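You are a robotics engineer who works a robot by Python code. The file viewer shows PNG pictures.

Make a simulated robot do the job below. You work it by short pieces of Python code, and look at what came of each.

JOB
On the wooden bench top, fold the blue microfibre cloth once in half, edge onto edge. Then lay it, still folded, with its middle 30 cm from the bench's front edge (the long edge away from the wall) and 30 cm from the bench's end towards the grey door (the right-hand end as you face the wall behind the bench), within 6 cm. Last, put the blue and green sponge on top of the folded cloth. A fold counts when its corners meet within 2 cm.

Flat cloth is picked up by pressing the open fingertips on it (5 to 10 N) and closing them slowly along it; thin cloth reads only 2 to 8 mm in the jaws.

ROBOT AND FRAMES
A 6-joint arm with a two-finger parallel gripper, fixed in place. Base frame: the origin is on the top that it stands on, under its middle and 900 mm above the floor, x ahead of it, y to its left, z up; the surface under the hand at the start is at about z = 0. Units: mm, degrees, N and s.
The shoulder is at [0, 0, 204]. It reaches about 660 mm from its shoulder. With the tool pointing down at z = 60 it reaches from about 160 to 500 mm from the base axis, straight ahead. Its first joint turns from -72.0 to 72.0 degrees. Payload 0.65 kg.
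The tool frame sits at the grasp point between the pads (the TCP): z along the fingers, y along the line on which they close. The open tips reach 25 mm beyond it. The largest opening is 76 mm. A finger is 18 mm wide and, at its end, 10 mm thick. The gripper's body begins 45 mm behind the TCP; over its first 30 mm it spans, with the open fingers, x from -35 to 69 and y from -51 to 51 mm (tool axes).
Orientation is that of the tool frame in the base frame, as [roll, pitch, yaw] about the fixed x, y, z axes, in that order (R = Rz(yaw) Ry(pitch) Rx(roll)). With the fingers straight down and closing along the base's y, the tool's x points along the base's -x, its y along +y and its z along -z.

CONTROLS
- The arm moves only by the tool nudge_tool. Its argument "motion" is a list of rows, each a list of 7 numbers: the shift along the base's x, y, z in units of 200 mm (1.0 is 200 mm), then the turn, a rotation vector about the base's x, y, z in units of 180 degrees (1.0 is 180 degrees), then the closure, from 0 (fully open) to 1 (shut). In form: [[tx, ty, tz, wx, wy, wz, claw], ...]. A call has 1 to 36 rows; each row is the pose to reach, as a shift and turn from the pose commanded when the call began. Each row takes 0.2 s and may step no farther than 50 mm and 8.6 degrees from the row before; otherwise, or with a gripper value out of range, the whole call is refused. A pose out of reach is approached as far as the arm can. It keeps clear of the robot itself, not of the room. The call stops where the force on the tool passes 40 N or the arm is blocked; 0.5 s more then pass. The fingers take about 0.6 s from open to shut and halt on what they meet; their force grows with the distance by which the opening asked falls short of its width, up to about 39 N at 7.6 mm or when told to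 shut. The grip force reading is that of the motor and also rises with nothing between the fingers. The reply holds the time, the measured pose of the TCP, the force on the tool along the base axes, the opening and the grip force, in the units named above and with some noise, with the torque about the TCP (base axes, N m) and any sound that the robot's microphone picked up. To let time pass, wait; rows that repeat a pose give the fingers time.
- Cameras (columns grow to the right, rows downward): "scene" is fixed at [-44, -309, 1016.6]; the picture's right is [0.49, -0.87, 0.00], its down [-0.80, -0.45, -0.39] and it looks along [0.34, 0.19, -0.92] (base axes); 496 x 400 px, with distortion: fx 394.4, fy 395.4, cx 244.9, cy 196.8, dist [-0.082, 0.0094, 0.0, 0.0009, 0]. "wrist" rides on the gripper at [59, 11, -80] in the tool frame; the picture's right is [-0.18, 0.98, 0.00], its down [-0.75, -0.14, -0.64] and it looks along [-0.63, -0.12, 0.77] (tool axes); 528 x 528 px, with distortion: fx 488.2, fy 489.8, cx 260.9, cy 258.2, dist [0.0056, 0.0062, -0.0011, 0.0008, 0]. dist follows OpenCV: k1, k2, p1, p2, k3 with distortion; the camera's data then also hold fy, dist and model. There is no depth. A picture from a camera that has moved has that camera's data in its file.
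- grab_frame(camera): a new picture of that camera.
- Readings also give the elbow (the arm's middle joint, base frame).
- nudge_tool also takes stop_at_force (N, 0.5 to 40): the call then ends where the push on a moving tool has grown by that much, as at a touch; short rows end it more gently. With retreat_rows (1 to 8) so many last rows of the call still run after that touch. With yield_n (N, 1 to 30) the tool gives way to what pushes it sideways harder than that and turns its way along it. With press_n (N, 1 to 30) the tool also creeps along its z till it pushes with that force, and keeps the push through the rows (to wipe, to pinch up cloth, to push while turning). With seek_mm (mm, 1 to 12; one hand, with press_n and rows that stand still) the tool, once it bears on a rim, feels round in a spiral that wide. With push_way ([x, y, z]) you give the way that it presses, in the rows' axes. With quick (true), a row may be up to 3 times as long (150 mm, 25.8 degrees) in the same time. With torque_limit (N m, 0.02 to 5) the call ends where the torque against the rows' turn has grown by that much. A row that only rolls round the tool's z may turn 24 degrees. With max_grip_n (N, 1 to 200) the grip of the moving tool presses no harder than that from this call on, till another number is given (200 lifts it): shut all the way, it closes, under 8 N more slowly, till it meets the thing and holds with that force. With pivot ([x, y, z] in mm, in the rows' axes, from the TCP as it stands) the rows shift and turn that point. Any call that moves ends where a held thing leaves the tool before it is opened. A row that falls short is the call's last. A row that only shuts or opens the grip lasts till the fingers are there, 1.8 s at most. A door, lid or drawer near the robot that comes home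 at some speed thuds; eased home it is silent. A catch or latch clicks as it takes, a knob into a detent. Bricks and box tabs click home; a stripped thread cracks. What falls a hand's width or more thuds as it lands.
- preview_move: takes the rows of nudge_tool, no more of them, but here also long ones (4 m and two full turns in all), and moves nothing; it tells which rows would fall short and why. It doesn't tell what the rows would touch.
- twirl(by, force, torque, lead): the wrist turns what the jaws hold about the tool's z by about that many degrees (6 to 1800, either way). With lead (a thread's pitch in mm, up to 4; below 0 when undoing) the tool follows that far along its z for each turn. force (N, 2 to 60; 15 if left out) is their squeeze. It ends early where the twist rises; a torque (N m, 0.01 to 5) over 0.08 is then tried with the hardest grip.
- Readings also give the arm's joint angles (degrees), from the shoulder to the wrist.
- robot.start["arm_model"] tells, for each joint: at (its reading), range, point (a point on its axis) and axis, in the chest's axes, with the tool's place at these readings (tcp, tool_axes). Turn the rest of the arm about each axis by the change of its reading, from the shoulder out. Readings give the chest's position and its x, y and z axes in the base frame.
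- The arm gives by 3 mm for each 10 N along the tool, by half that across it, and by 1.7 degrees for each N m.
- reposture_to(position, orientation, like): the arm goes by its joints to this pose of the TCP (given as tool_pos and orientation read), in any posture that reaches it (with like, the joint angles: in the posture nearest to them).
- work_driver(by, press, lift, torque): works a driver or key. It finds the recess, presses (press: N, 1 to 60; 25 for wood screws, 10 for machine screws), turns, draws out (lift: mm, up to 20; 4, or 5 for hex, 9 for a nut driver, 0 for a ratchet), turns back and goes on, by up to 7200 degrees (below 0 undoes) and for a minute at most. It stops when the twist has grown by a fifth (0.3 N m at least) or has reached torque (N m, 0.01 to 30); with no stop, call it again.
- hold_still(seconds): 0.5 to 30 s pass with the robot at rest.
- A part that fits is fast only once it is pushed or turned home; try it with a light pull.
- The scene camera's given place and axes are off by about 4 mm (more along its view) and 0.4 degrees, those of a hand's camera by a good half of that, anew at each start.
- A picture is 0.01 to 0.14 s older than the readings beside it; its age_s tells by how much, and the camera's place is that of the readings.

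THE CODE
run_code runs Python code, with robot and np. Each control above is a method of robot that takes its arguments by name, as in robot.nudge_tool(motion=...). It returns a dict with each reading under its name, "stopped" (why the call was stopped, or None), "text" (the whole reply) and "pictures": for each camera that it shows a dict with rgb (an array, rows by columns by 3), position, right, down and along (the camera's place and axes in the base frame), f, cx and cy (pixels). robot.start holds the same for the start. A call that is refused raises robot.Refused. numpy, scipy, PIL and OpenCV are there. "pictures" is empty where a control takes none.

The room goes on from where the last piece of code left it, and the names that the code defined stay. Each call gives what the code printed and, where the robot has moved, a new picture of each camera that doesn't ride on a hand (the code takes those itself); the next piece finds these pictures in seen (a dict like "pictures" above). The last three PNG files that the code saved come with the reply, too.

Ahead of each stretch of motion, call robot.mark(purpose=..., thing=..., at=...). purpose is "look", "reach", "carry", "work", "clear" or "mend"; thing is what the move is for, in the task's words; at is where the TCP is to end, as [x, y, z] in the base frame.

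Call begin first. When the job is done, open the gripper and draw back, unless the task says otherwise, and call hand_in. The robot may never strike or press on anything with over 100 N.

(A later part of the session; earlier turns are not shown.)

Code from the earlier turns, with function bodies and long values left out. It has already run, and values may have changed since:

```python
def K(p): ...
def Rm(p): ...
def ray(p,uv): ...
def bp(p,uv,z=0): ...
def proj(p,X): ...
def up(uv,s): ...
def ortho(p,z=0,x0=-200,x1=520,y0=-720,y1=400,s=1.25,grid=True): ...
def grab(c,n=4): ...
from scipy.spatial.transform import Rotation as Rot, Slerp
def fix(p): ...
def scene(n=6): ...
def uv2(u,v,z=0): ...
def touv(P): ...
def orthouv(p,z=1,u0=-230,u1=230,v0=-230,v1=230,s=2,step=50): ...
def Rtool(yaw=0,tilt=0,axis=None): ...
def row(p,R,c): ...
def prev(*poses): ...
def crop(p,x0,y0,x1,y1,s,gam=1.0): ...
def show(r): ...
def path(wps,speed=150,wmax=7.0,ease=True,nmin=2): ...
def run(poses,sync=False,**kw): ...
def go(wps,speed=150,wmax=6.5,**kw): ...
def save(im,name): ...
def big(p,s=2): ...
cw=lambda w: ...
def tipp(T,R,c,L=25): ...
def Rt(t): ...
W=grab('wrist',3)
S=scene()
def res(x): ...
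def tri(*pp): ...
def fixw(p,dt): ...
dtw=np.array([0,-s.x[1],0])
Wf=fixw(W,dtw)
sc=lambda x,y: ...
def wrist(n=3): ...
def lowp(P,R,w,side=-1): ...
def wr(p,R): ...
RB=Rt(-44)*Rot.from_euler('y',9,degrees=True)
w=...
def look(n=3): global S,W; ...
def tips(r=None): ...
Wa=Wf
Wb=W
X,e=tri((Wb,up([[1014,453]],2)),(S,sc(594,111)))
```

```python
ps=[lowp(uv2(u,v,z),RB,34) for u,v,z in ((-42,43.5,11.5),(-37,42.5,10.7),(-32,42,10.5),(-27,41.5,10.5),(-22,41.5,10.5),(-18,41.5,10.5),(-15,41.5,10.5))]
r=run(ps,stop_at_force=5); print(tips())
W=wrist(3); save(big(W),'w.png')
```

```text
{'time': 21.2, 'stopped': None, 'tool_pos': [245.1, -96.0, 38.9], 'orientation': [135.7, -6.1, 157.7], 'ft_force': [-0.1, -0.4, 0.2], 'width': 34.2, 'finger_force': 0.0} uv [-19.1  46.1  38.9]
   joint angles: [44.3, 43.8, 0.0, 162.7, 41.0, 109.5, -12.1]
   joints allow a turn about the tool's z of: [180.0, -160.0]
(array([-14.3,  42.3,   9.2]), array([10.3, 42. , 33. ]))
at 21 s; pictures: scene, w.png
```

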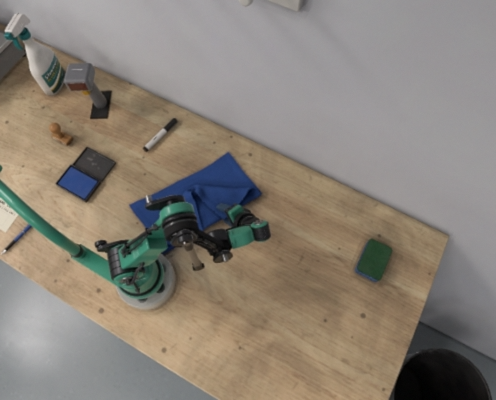

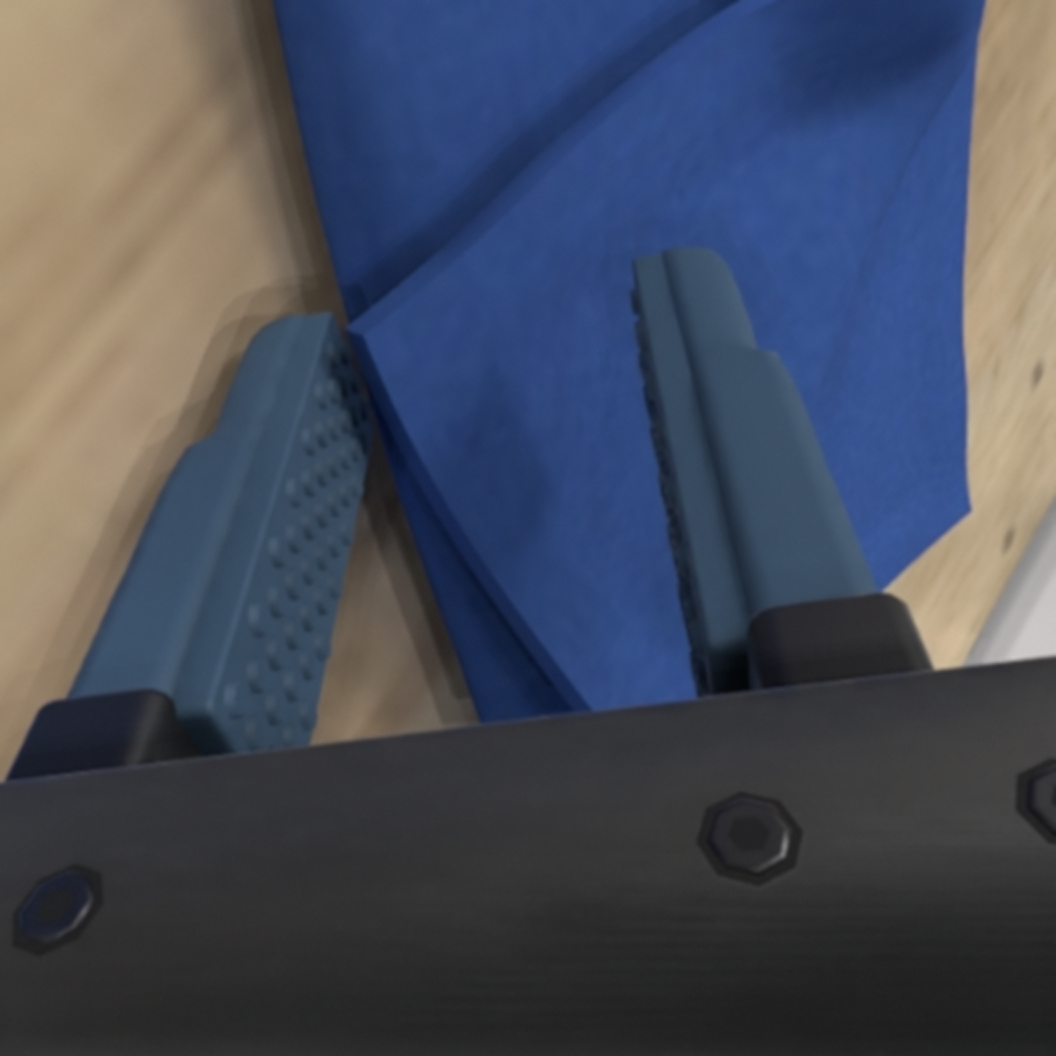

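```python
Wc=W
print('pred',proj(Wc,uv2(-23.5,35.5,19.3))*2+.5)
X,e=tri((Wb,up([[506,235]],2)),(Wc,up([[347,328]],2))); print(touv(X),e)
def intool(X,r=None):
    r=r or last; R=Rot.from_euler('xyz',r['orientation'],degrees=True); return R.inv().apply(np.array(X)-np.array(r['tool_pos']))
print(intool(X),intool(uv2(-23.5,35.5,19.3)))
print('A pred',proj(Wc,uv2(152.6,154.8,9.1))*2+.5,proj(Wb,uv2(152.6,154.8,9.1))*2+.5)
for z in (4,6,8): print(z,touv(bp(Wc,up([[275,10],[343,305],[420,560],[480,715]],2),z)).round(1).tolist())
save(crop(Wc,120,110,260,280,6,0.6),'z.png')
```

```text
pred [[326.9 348.6]]
[-14.4  38.3   8.1] [0.1, 0.1]
[  3.8 -17.9  26.4] [  8.9 -16.7  12.6]
A pred [[968.7 513.7]] [[1012.1  458.4]]
4 [[-10.0, 3.1, 4.0], [-11.8, 36.7, 4.0], [-10.9, 76.9, 4.0], [-7.8, 110.4, 4.0]]
6 [[-11.1, 3.0, 6.0], [-12.9, 36.1, 6.0], [-12.0, 75.5, 6.0], [-8.9, 108.4, 6.0]]
8 [[-12.3, 3.0, 8.0], [-14.0, 35.4, 8.0], [-13.1, 74.1, 8.0], [-10.1, 106.4, 8.0]]
at 21 s; pictures: z.png
```

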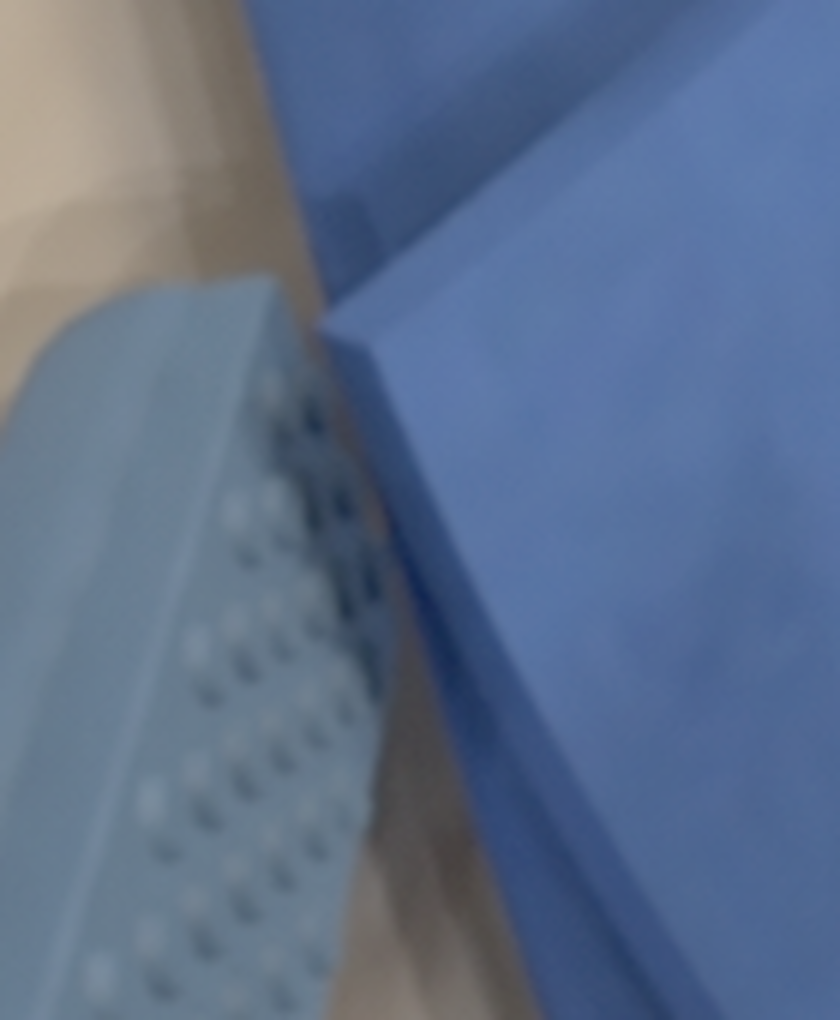

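```python
seq=[(-15,13.5,34,34),(-14.5,16.5,28,34),(-14,18.5,21,28),(-13.5,19,14,21),(-13.5,19,7,14),(-13.5,19,0,7),(-13.5,19,0,3),(-13.5,19,0,3),(-13.5,19,0,3)]
ps=[(lowp(uv2(u,41,z),RB,wc)[0],RB,cw(w_)) for u,z,w_,wc in seq]
r=run(ps); print(tips())
W=wrist(3); save(big(W),'w.png')
```

```text
{'time': 23.1, 'stopped': None, 'tool_pos': [240.1, -103.4, 38.1], 'orientation': [135.7, -6.1, 157.7], 'ft_force': [0.5, 0.6, 0.0], 'width': 2.6, 'finger_force': 37.4} uv [-28.   45.3  38.1]
   mean force: [-0.19, 0.23, 0.02]
   joint angles: [45.9, 44.5, 0.0, 162.7, 40.5, 110.5, -13.4]
   joints allow a turn about the tool's z of: [180.0, -150.0]
(array([-11.8,  41.4,  19.4]), array([-9.9, 41.4, 21.2]))
at 23 s; pictures: scene, w.png
```

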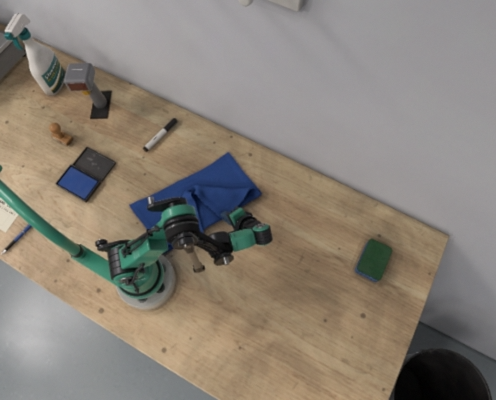

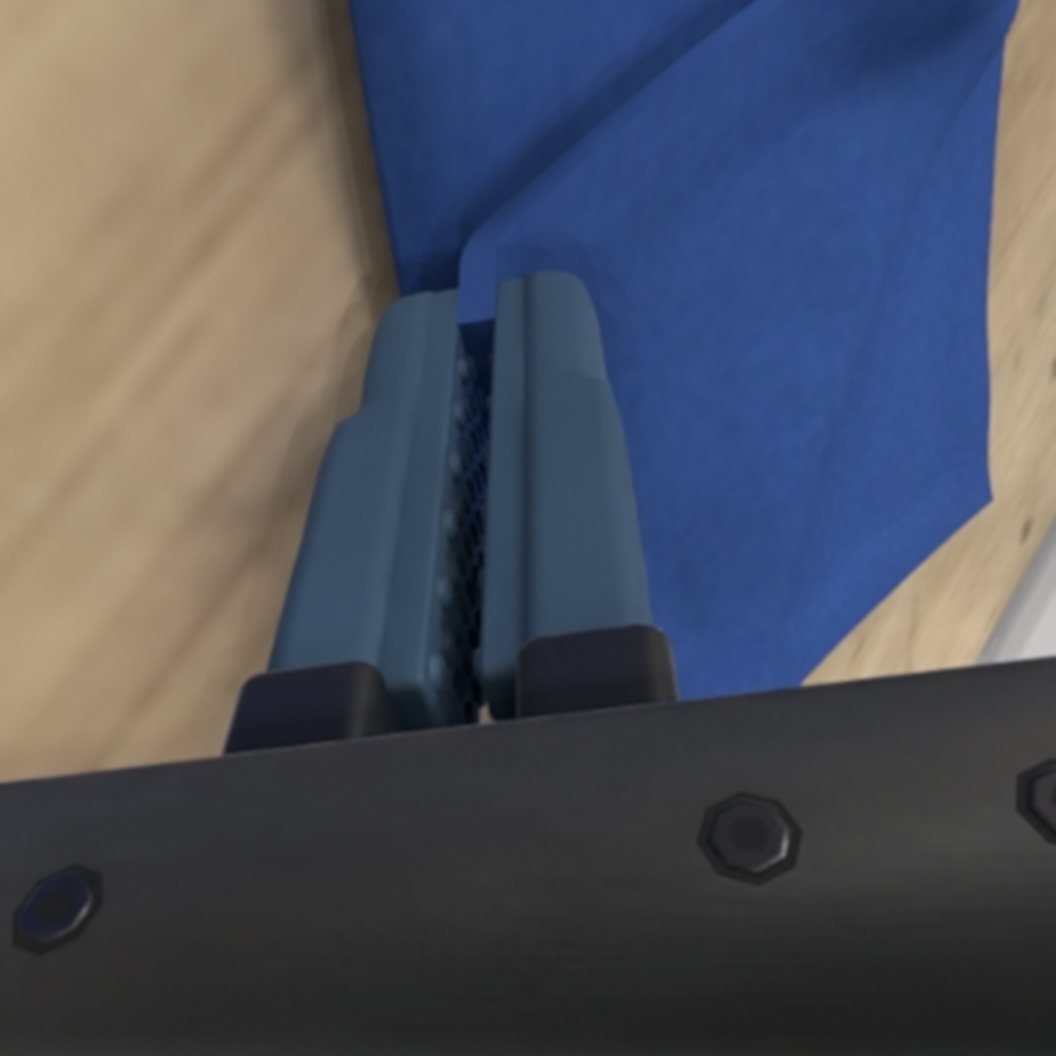

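```python
RA=Rtool(-28.9-45)
sl=Slerp([0,1],Rot.concatenate([RB,RA]))
w=[tipp(uv2(u,v,z),sl(t),1) for u,v,z,t in ((-2,48,52,0.08),(25,68,80,0.3),(60,93,90,0.55),(105,128,72,0.85),(130,147,40,1))]
print(prev(*[(a,b) for a,b,c in w]))
robot.mark(purpose='work',thing='far corner of the blue microfibre cloth',at=uv2(144,157,37).tolist())
go(w,speed=85); look(); print(tips())
```

```text
every row is in reach
{'time': 27.2, 'stopped': None, 'tool_pos': [405.4, -13.0, 64.8], 'orientation': [-180.0, -0.3, 106.2], 'ft_force': [-0.2, 0.8, 0.3], 'width': 2.6, 'finger_force': 37.5} uv [131.  146.3  64.8]
   joint angles: [2.0, 45.4, 0.0, 124.7, 0.3, 90.1, 71.9]
   joints allow a turn about the tool's z of: [100.0, -240.0]
(array([130.2, 145.3,  39.8]), array([132. , 147.1,  39.8]))
at 27 s; pictures: scene, w.png, uv.png, s.png
```

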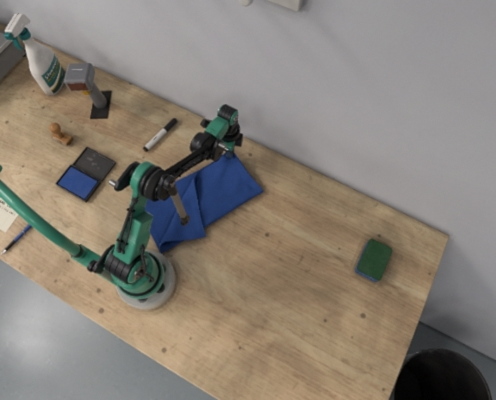

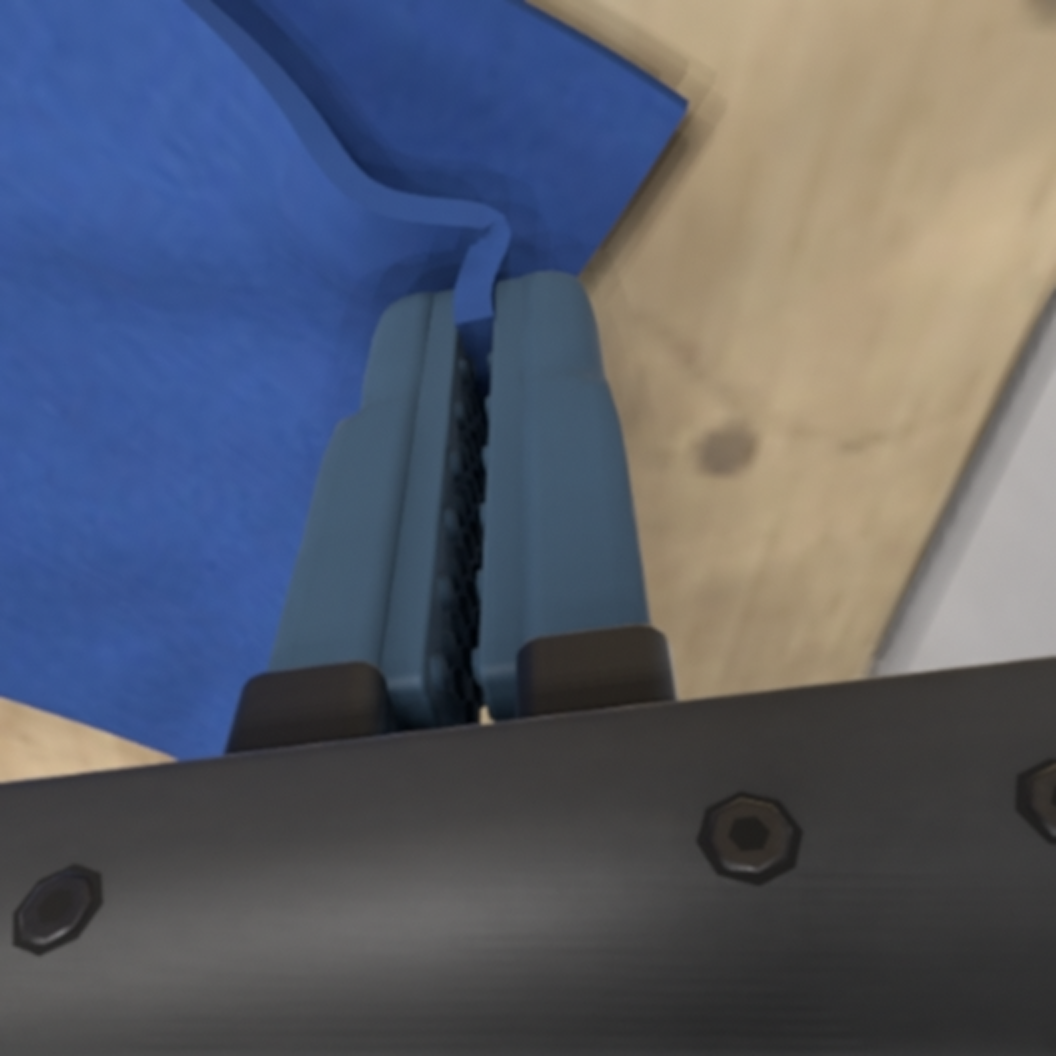

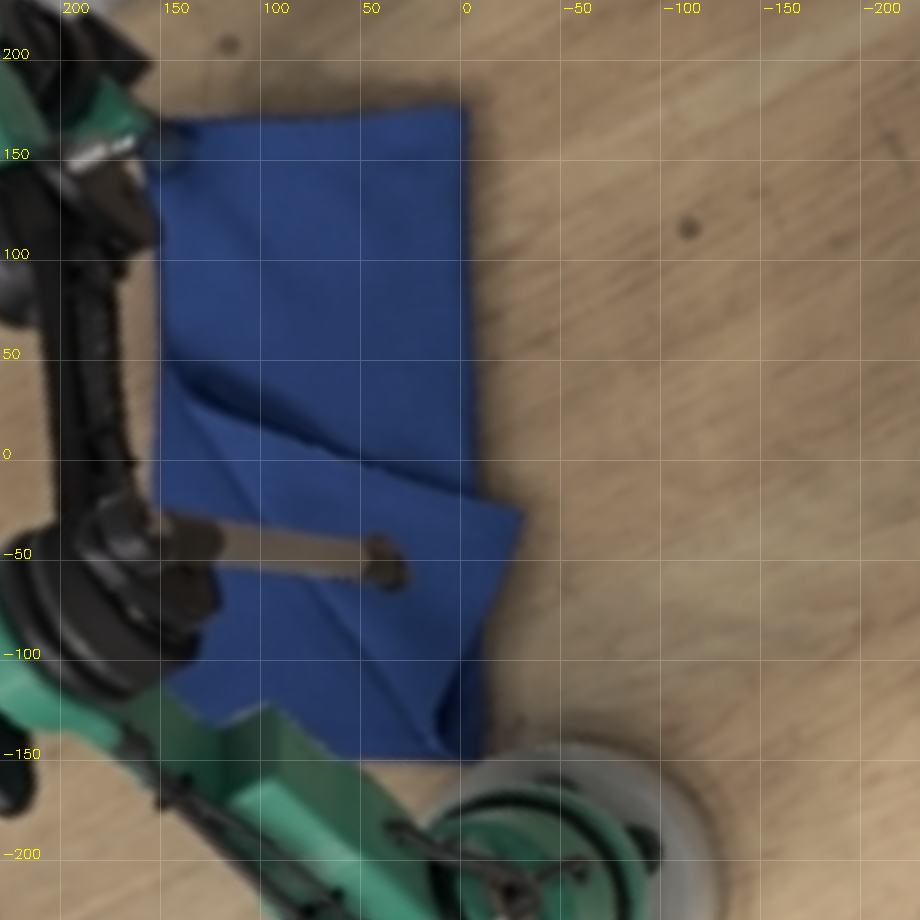

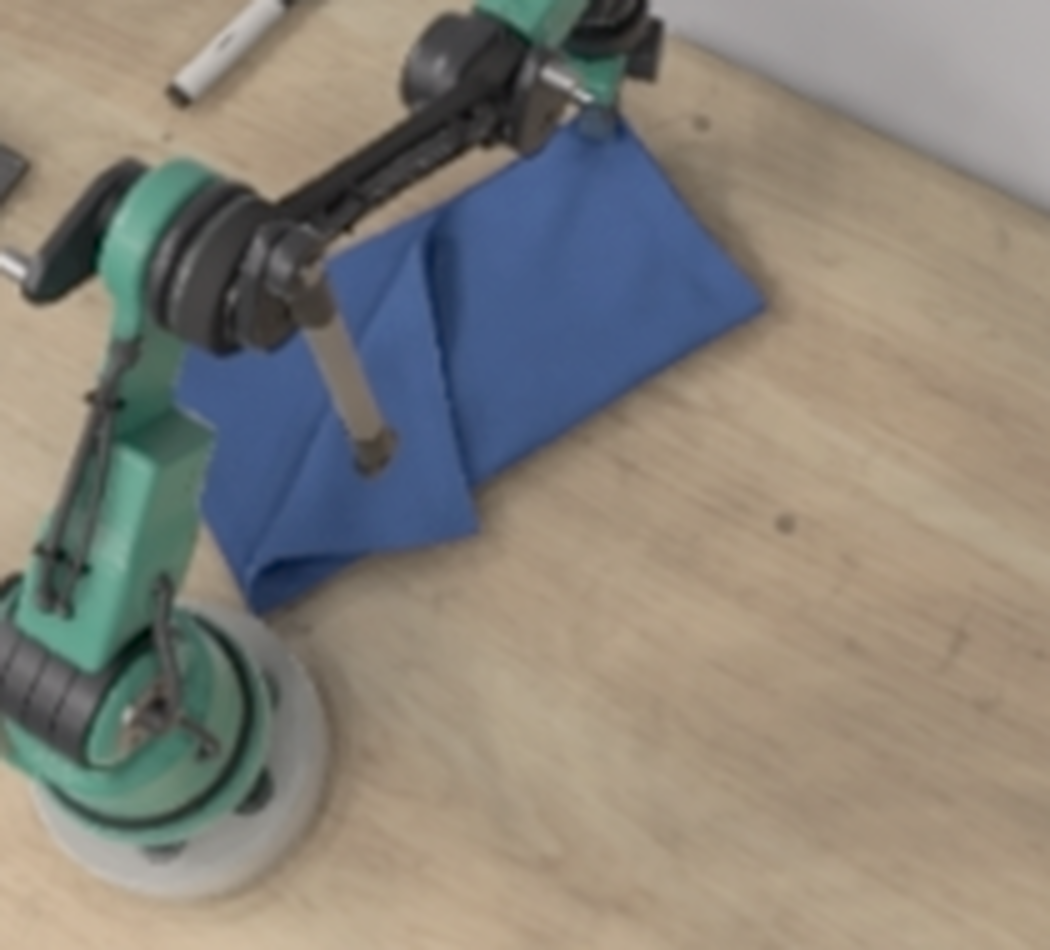

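```python
for z in (2,4): print('A',touv(bp(W,up([[688,102],[530,2],[585,270]],2),z)).round(1).tolist())
print('bench back',bp(W,up([[1050,298],[960,470],[872,665]],2),0))
R=Rot.from_euler('xyz',last['orientation'],degrees=True)
# held corner: on the mid-plane of the jaws
d=ray(W,up([[474,321]],2))[0]; o=W['position']
for xx in (7,9,11):
    dl=R.inv().apply(d); ol=intool(o); t=(xx-ol[0])/dl[0]; print(ol+t*dl,touv(o+t*d))
print(touv(np.array(last['tool_pos'])+R.apply([9,7,25])))
```

```text
A [[161.2, 160.5, 2.0], [159.1, 135.0, 2.0], [132.9, 163.6, 2.0]]
A [[161.5, 159.9, 4.0], [159.4, 134.8, 4.0], [133.6, 163.0, 4.0]]
bench back [[ 497.3  -18.5    0. ]
 [ 496.1  -53.4    0. ]
 [ 497.2 -106.8    0. ]]
[ 7.   1.5 17.8] [137.1 142.3  47.1]
[ 9.   2.1 14. ] [138.9 141.3  50.9]
[11.   2.7 10.2] [140.7 140.4  54.7]
[142.4 144.8  39.8]
at 27 s; pictures: none, as the robot has not moved
```

```python
go([tipp(uv2(140,154,33),RA,1),tipp(uv2(149,160,20),RA,1)],speed=35); look(); print(tips())
save(orthouv(W,4,60,220,80,220,6,10),'wo.png')
```

```text
{'time': 28.8, 'stopped': None, 'tool_pos': [425.9, -2.0, 44.2], 'orientation': [-180.0, -0.3, 106.2], 'ft_force': [0.5, -0.5, -0.4], 'width': 2.6, 'finger_force': 36.8} uv [150.6 158.9  44.2]
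   joint angles: [0.5, 53.7, 0.0, 124.1, 0.3, 90.0, 73.4]
   joints allow a turn about the tool's z of: [90.0, -240.0]
(array([149.7, 157.9,  19.2]), array([151.6, 159.8,  19.2]))
at 29 s; pictures: scene, uv.png, s.png, wo.png
```

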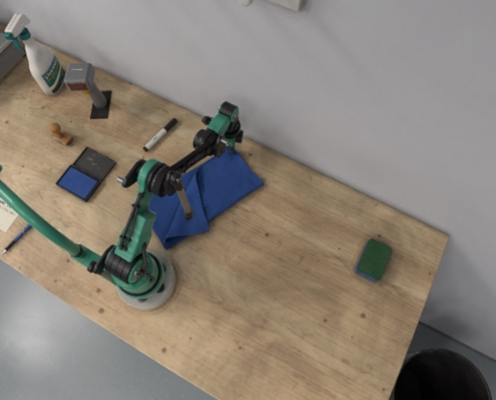

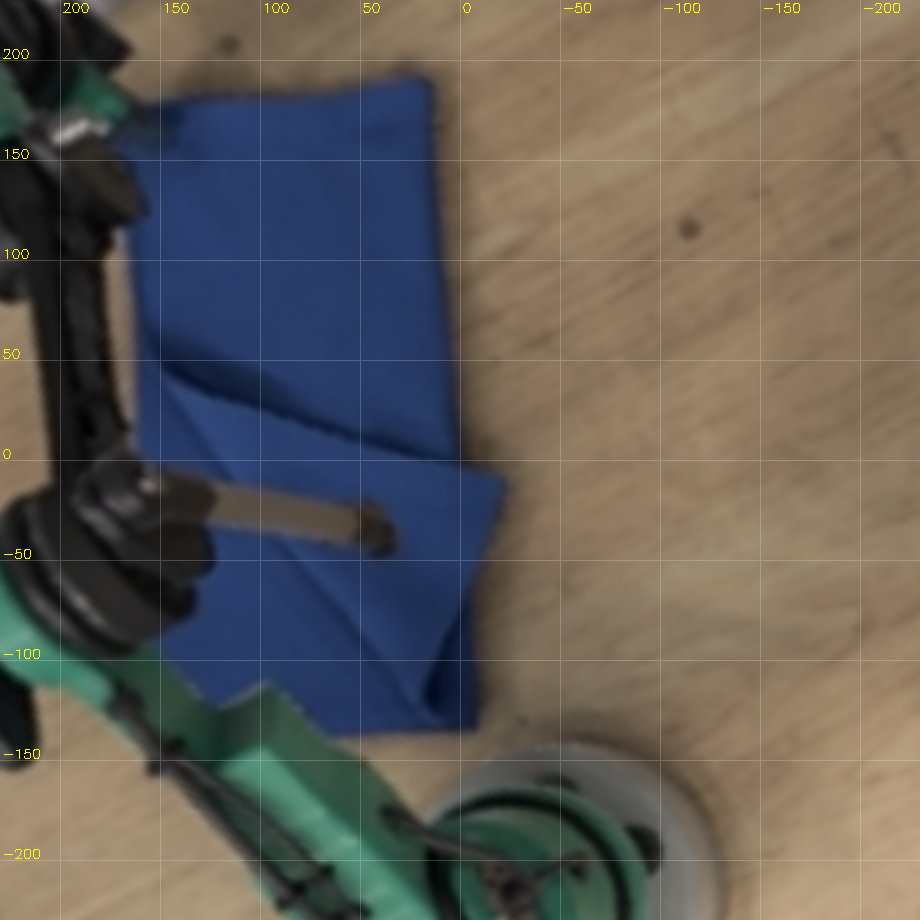

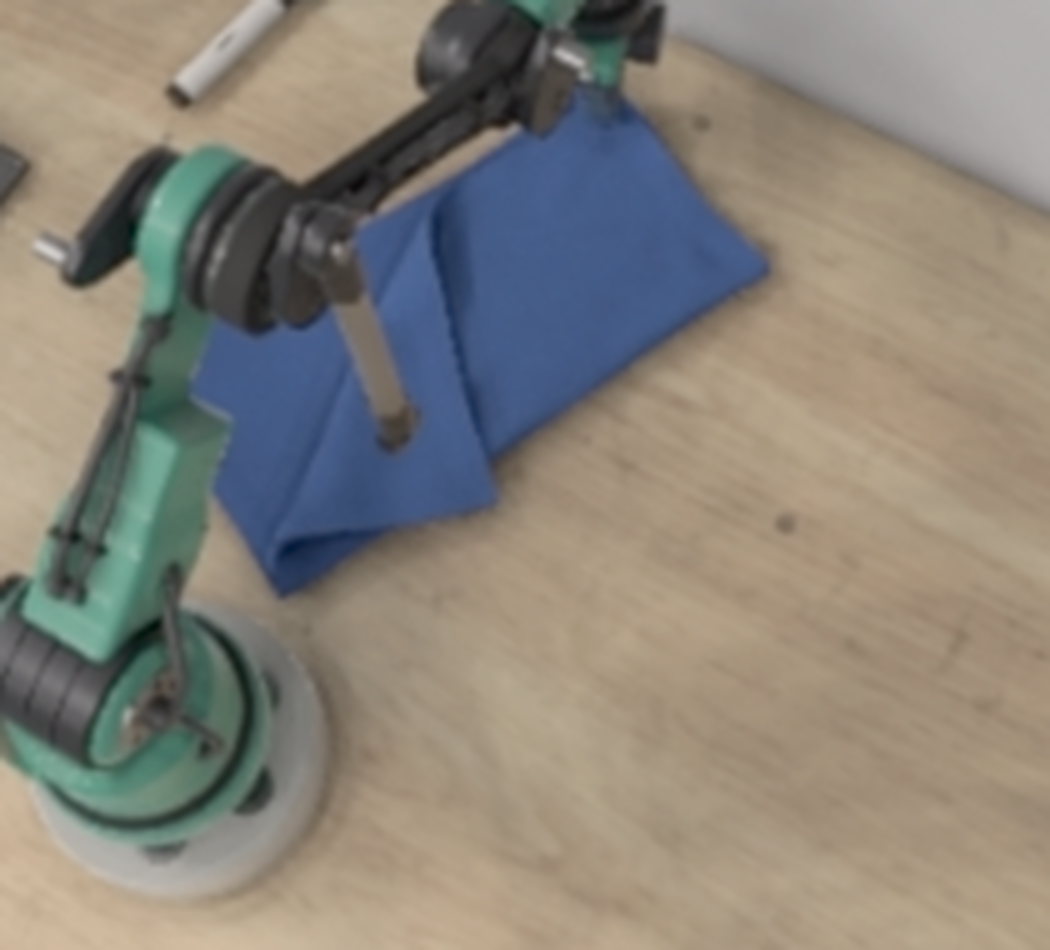

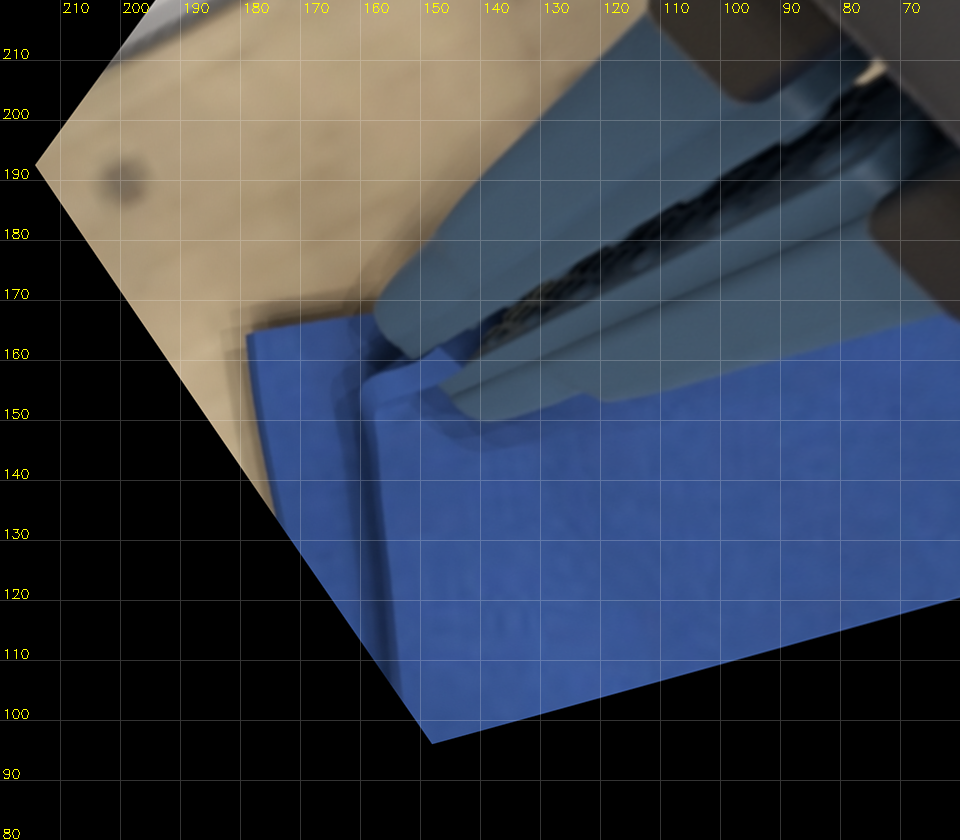

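```python
RA2=Rtool(-73.9,15,(0,-1,0)); sl=Slerp([0,1],Rot.concatenate([RA,RA2]))
robot.mark(purpose='mend',thing='far corner of the blue microfibre cloth',at=tipp(uv2(167,164,14),RA2,1)[0].tolist())
w=[tipp(uv2(u,v,z),sl(t),1) for u,v,z,t in ((143,156,50,.3),(131,154,82,.7),(117,153,110,1))]
go(w,speed=60); look(); print(tips())
```

```text
{'time': 31.2, 'stopped': None, 'tool_pos': [398.4, -27.6, 133.2], 'orientation': [165.8, 4.0, 105.7], 'ft_force': [0.4, 0.2, -1.3], 'width': 2.6, 'finger_force': 37.1} uv [114.9 147.2 133.2]
   joint angles: [4.5, 23.8, 0.0, 117.9, 1.2, 75.2, 69.2]
   joints allow a turn about the tool's z of: [100.0, -240.0]
(array([117.1, 151.9, 108.7]), array([118.9, 153.7, 109.3]))
at 31 s; pictures: scene, w.png, uv.png, s.png
```

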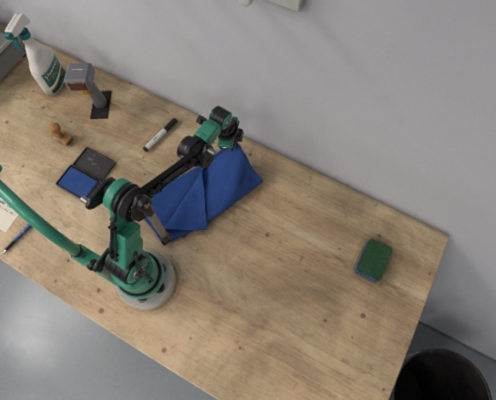

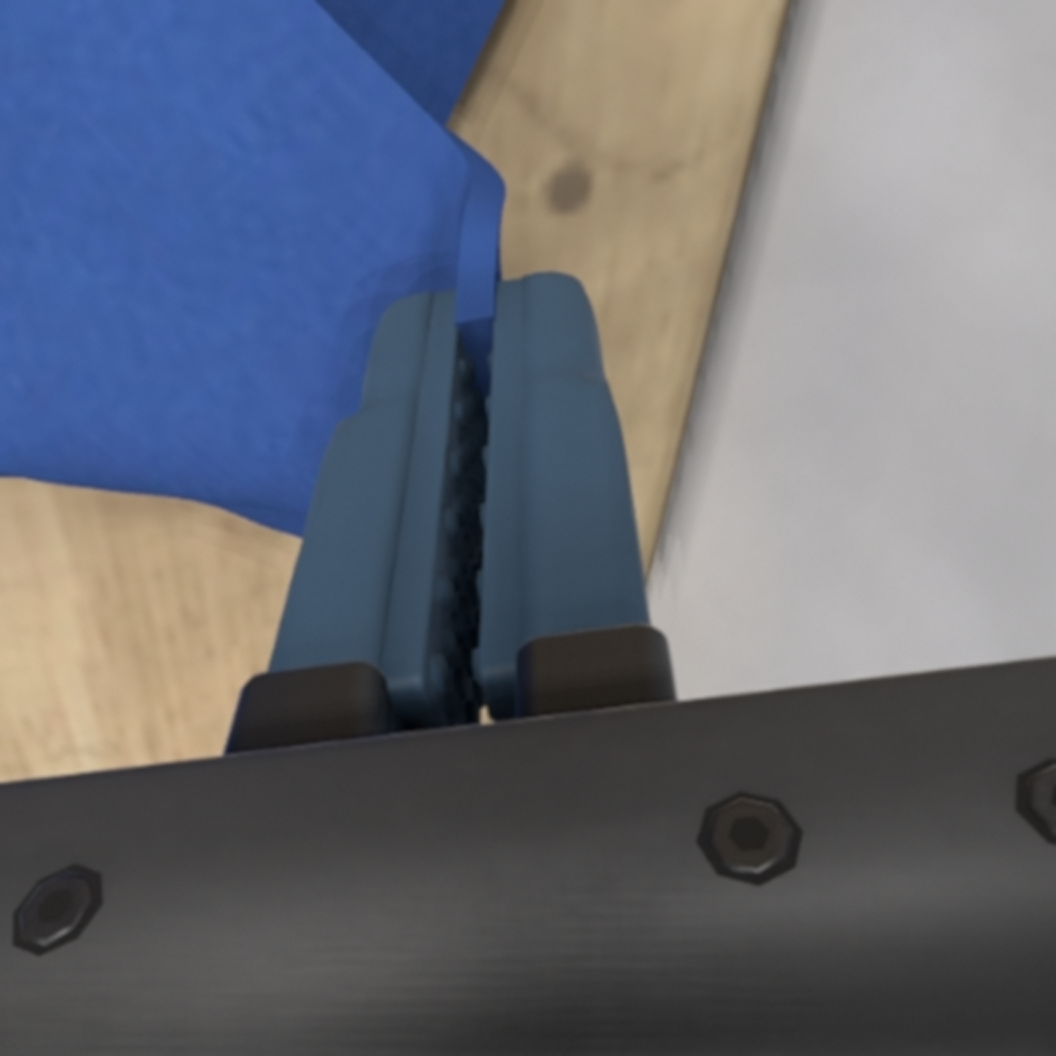

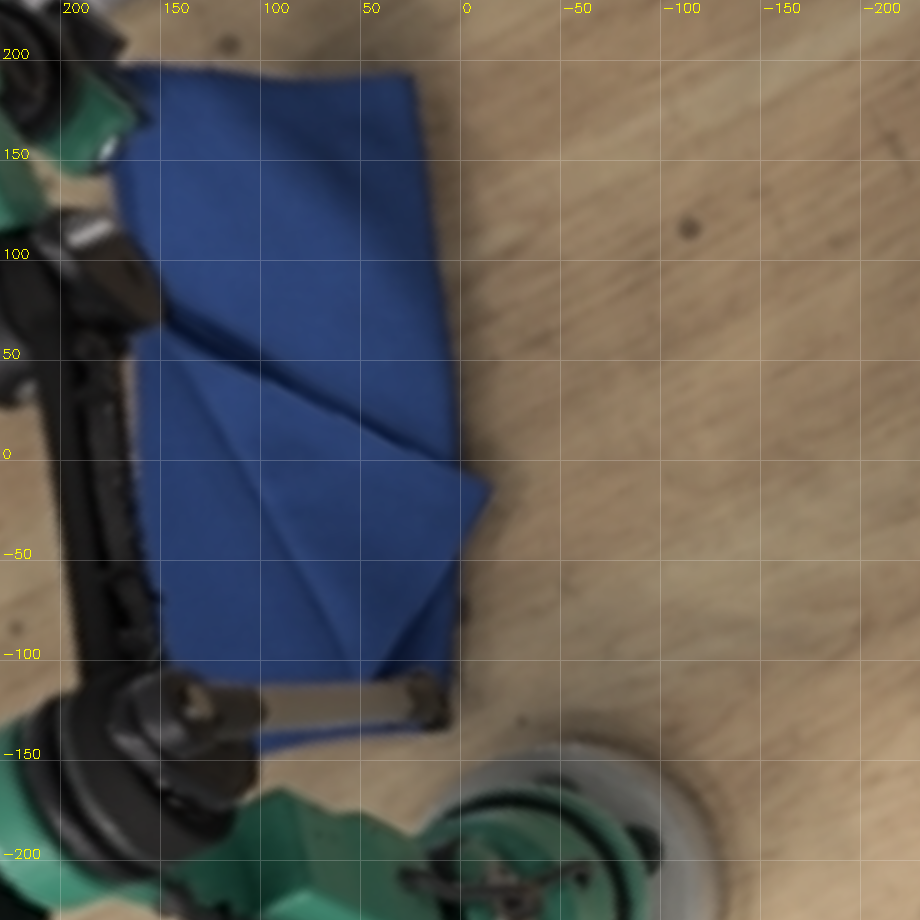

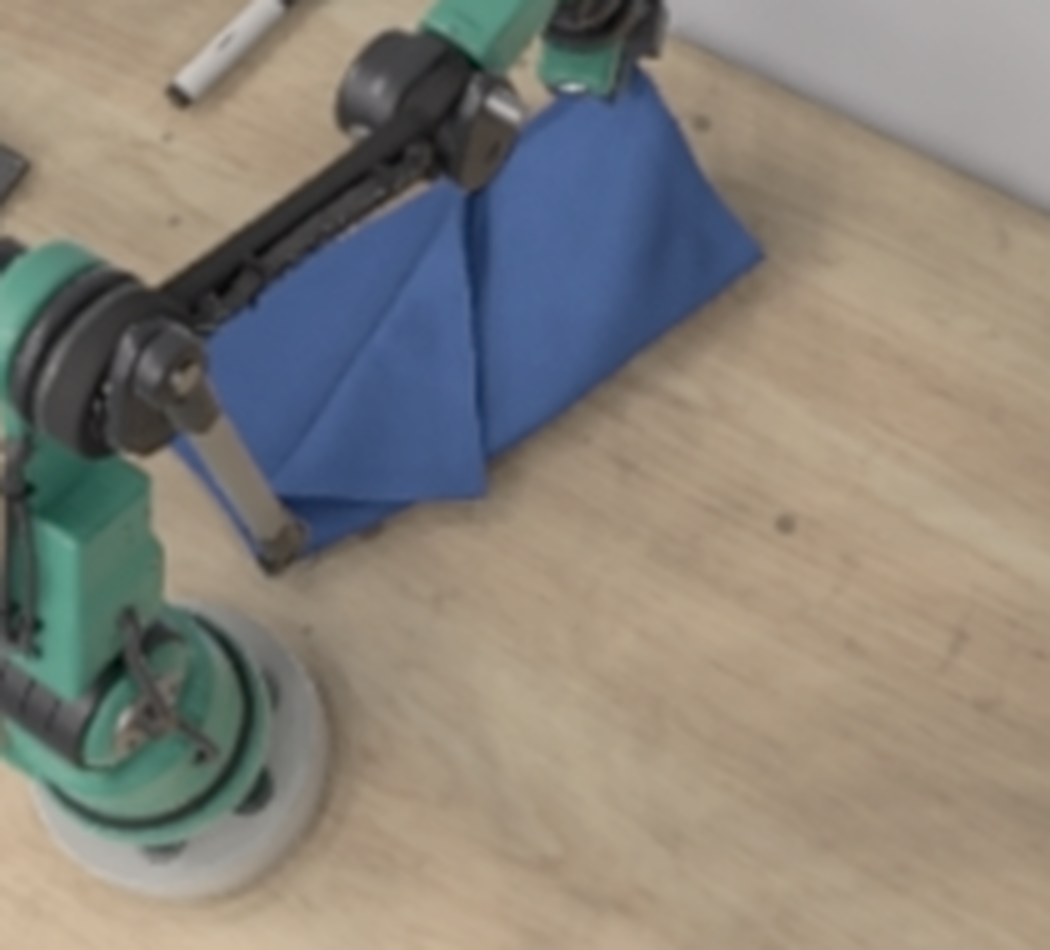

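```python
print(touv(bp(W,up([[505,0],[447,125]],2),3)))
robot.mark(purpose='work',thing='far corner of the blue microfibre cloth',at=tipp(uv2(167,165,15),RA2,1)[0].tolist())
w=[tipp(uv2(u,v,z),RA2,1) for u,v,z in ((140,157,85),(157,162,51),(165,165,22))]
go(w,speed=55); look(); print(tips())
save(orthouv(W,4,80,220,100,220,6,10),'wo.png'); save(big(W),'w.png')
```

```text
[[142.3 171.4   3. ]
 [116.1 173.8   3. ]]
{'time': 34.1, 'stopped': None, 'tool_pos': [432.3, 9.0, 46.0], 'orientation': [165.8, 4.1, 105.7], 'ft_force': [0.2, 0.0, 0.9], 'width': 2.6, 'finger_force': 36.8} uv [163.3 159.2  46. ]
   joint angles: [-1.3, 46.0, 0.0, 133.0, -0.4, 75.2, 75.2]
   joints allow a turn about the tool's z of: [90.0, -240.0]
(array([165.5, 163.9,  21.5]), array([167.3, 165.7,  22.1]))
at 34 s; pictures: scene, s.png, wo.png, w.png
```

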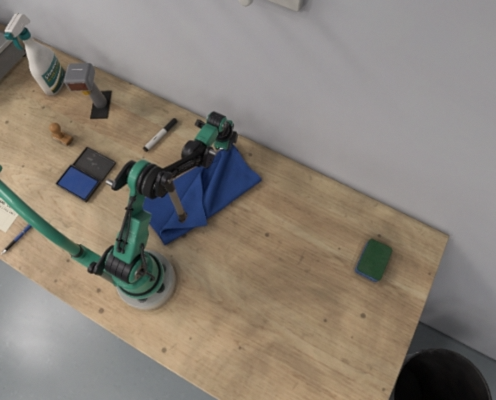

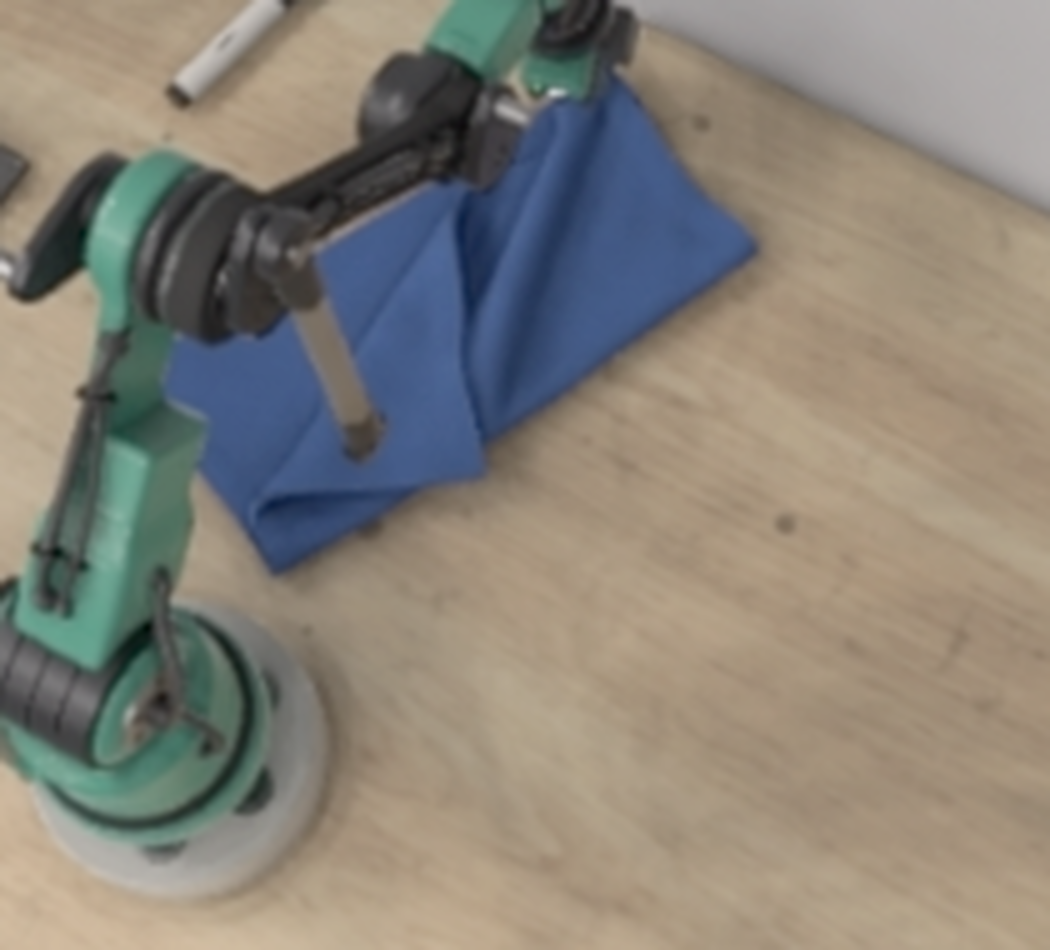

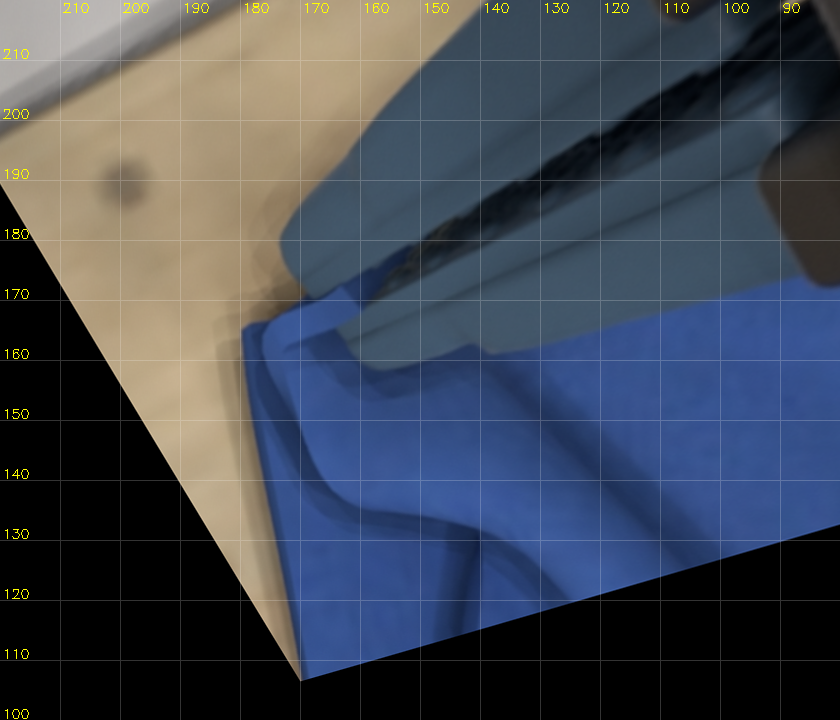

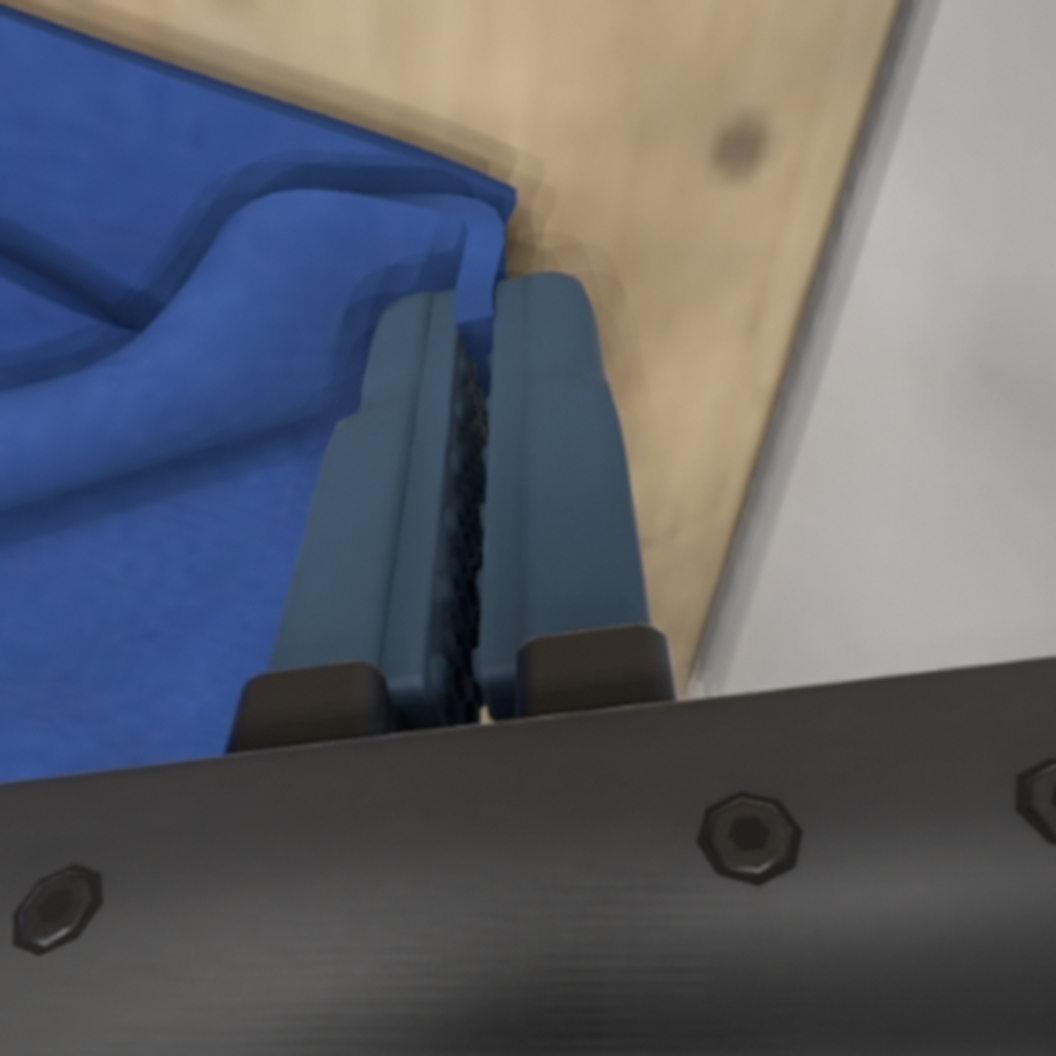

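```python
p1=tipp(uv2(167,166,15),RA2,1)[0]
run([(tipp(uv2(166,165.5,18),RA2,1)),(p1,RA2,1),(p1,RA2,1),(p1,RA2,cw(12)),(p1,RA2,cw(24)),(p1,RA2,cw(24))])
robot.mark(purpose='clear',thing='blue microfibre cloth',at=uv2(110,115,110).tolist())
d=RA2.apply([0,0,1.])
go([(p1-d*30,RA2,cw(24)),(uv2(120,125,110),Rtool(-60,8,(0,-1,0)),cw(34))],speed=110); look()
```

```text
{'time': 44.9, 'stopped': None, 'tool_pos': [435.0, 9.7, 39.2], 'orientation': [165.9, 4.1, 105.7], 'ft_force': [0.2, 0.6, 0.2], 'width': 24.5, 'finger_force': 0.0} uv [165.2 161.2  39.2]
   mean force: [0.14, 0.01, 0.25]
   joint angles: [-1.5, 47.9, 0.0, 133.9, -0.4, 75.2, 75.4]
   joints allow a turn about the tool's z of: [90.0, -240.0]
{'time': 46.5, 'stopped': None, 'tool_pos': [380.5, -10.7, 109.3], 'orientation': [173.2, 3.9, 119.9], 'ft_force': [-0.2, -0.3, 0.1], 'width': 34.7, 'finger_force': 0.2} uv [121.  123.4 109.3]
   joint angles: [1.7, 27.1, 0.0, 122.8, 0.2, 82.1, 58.2]
   joints allow a turn about the tool's z of: [110.0, -230.0]
at 47 s; pictures: scene, w.png, uv.png, s.png
```

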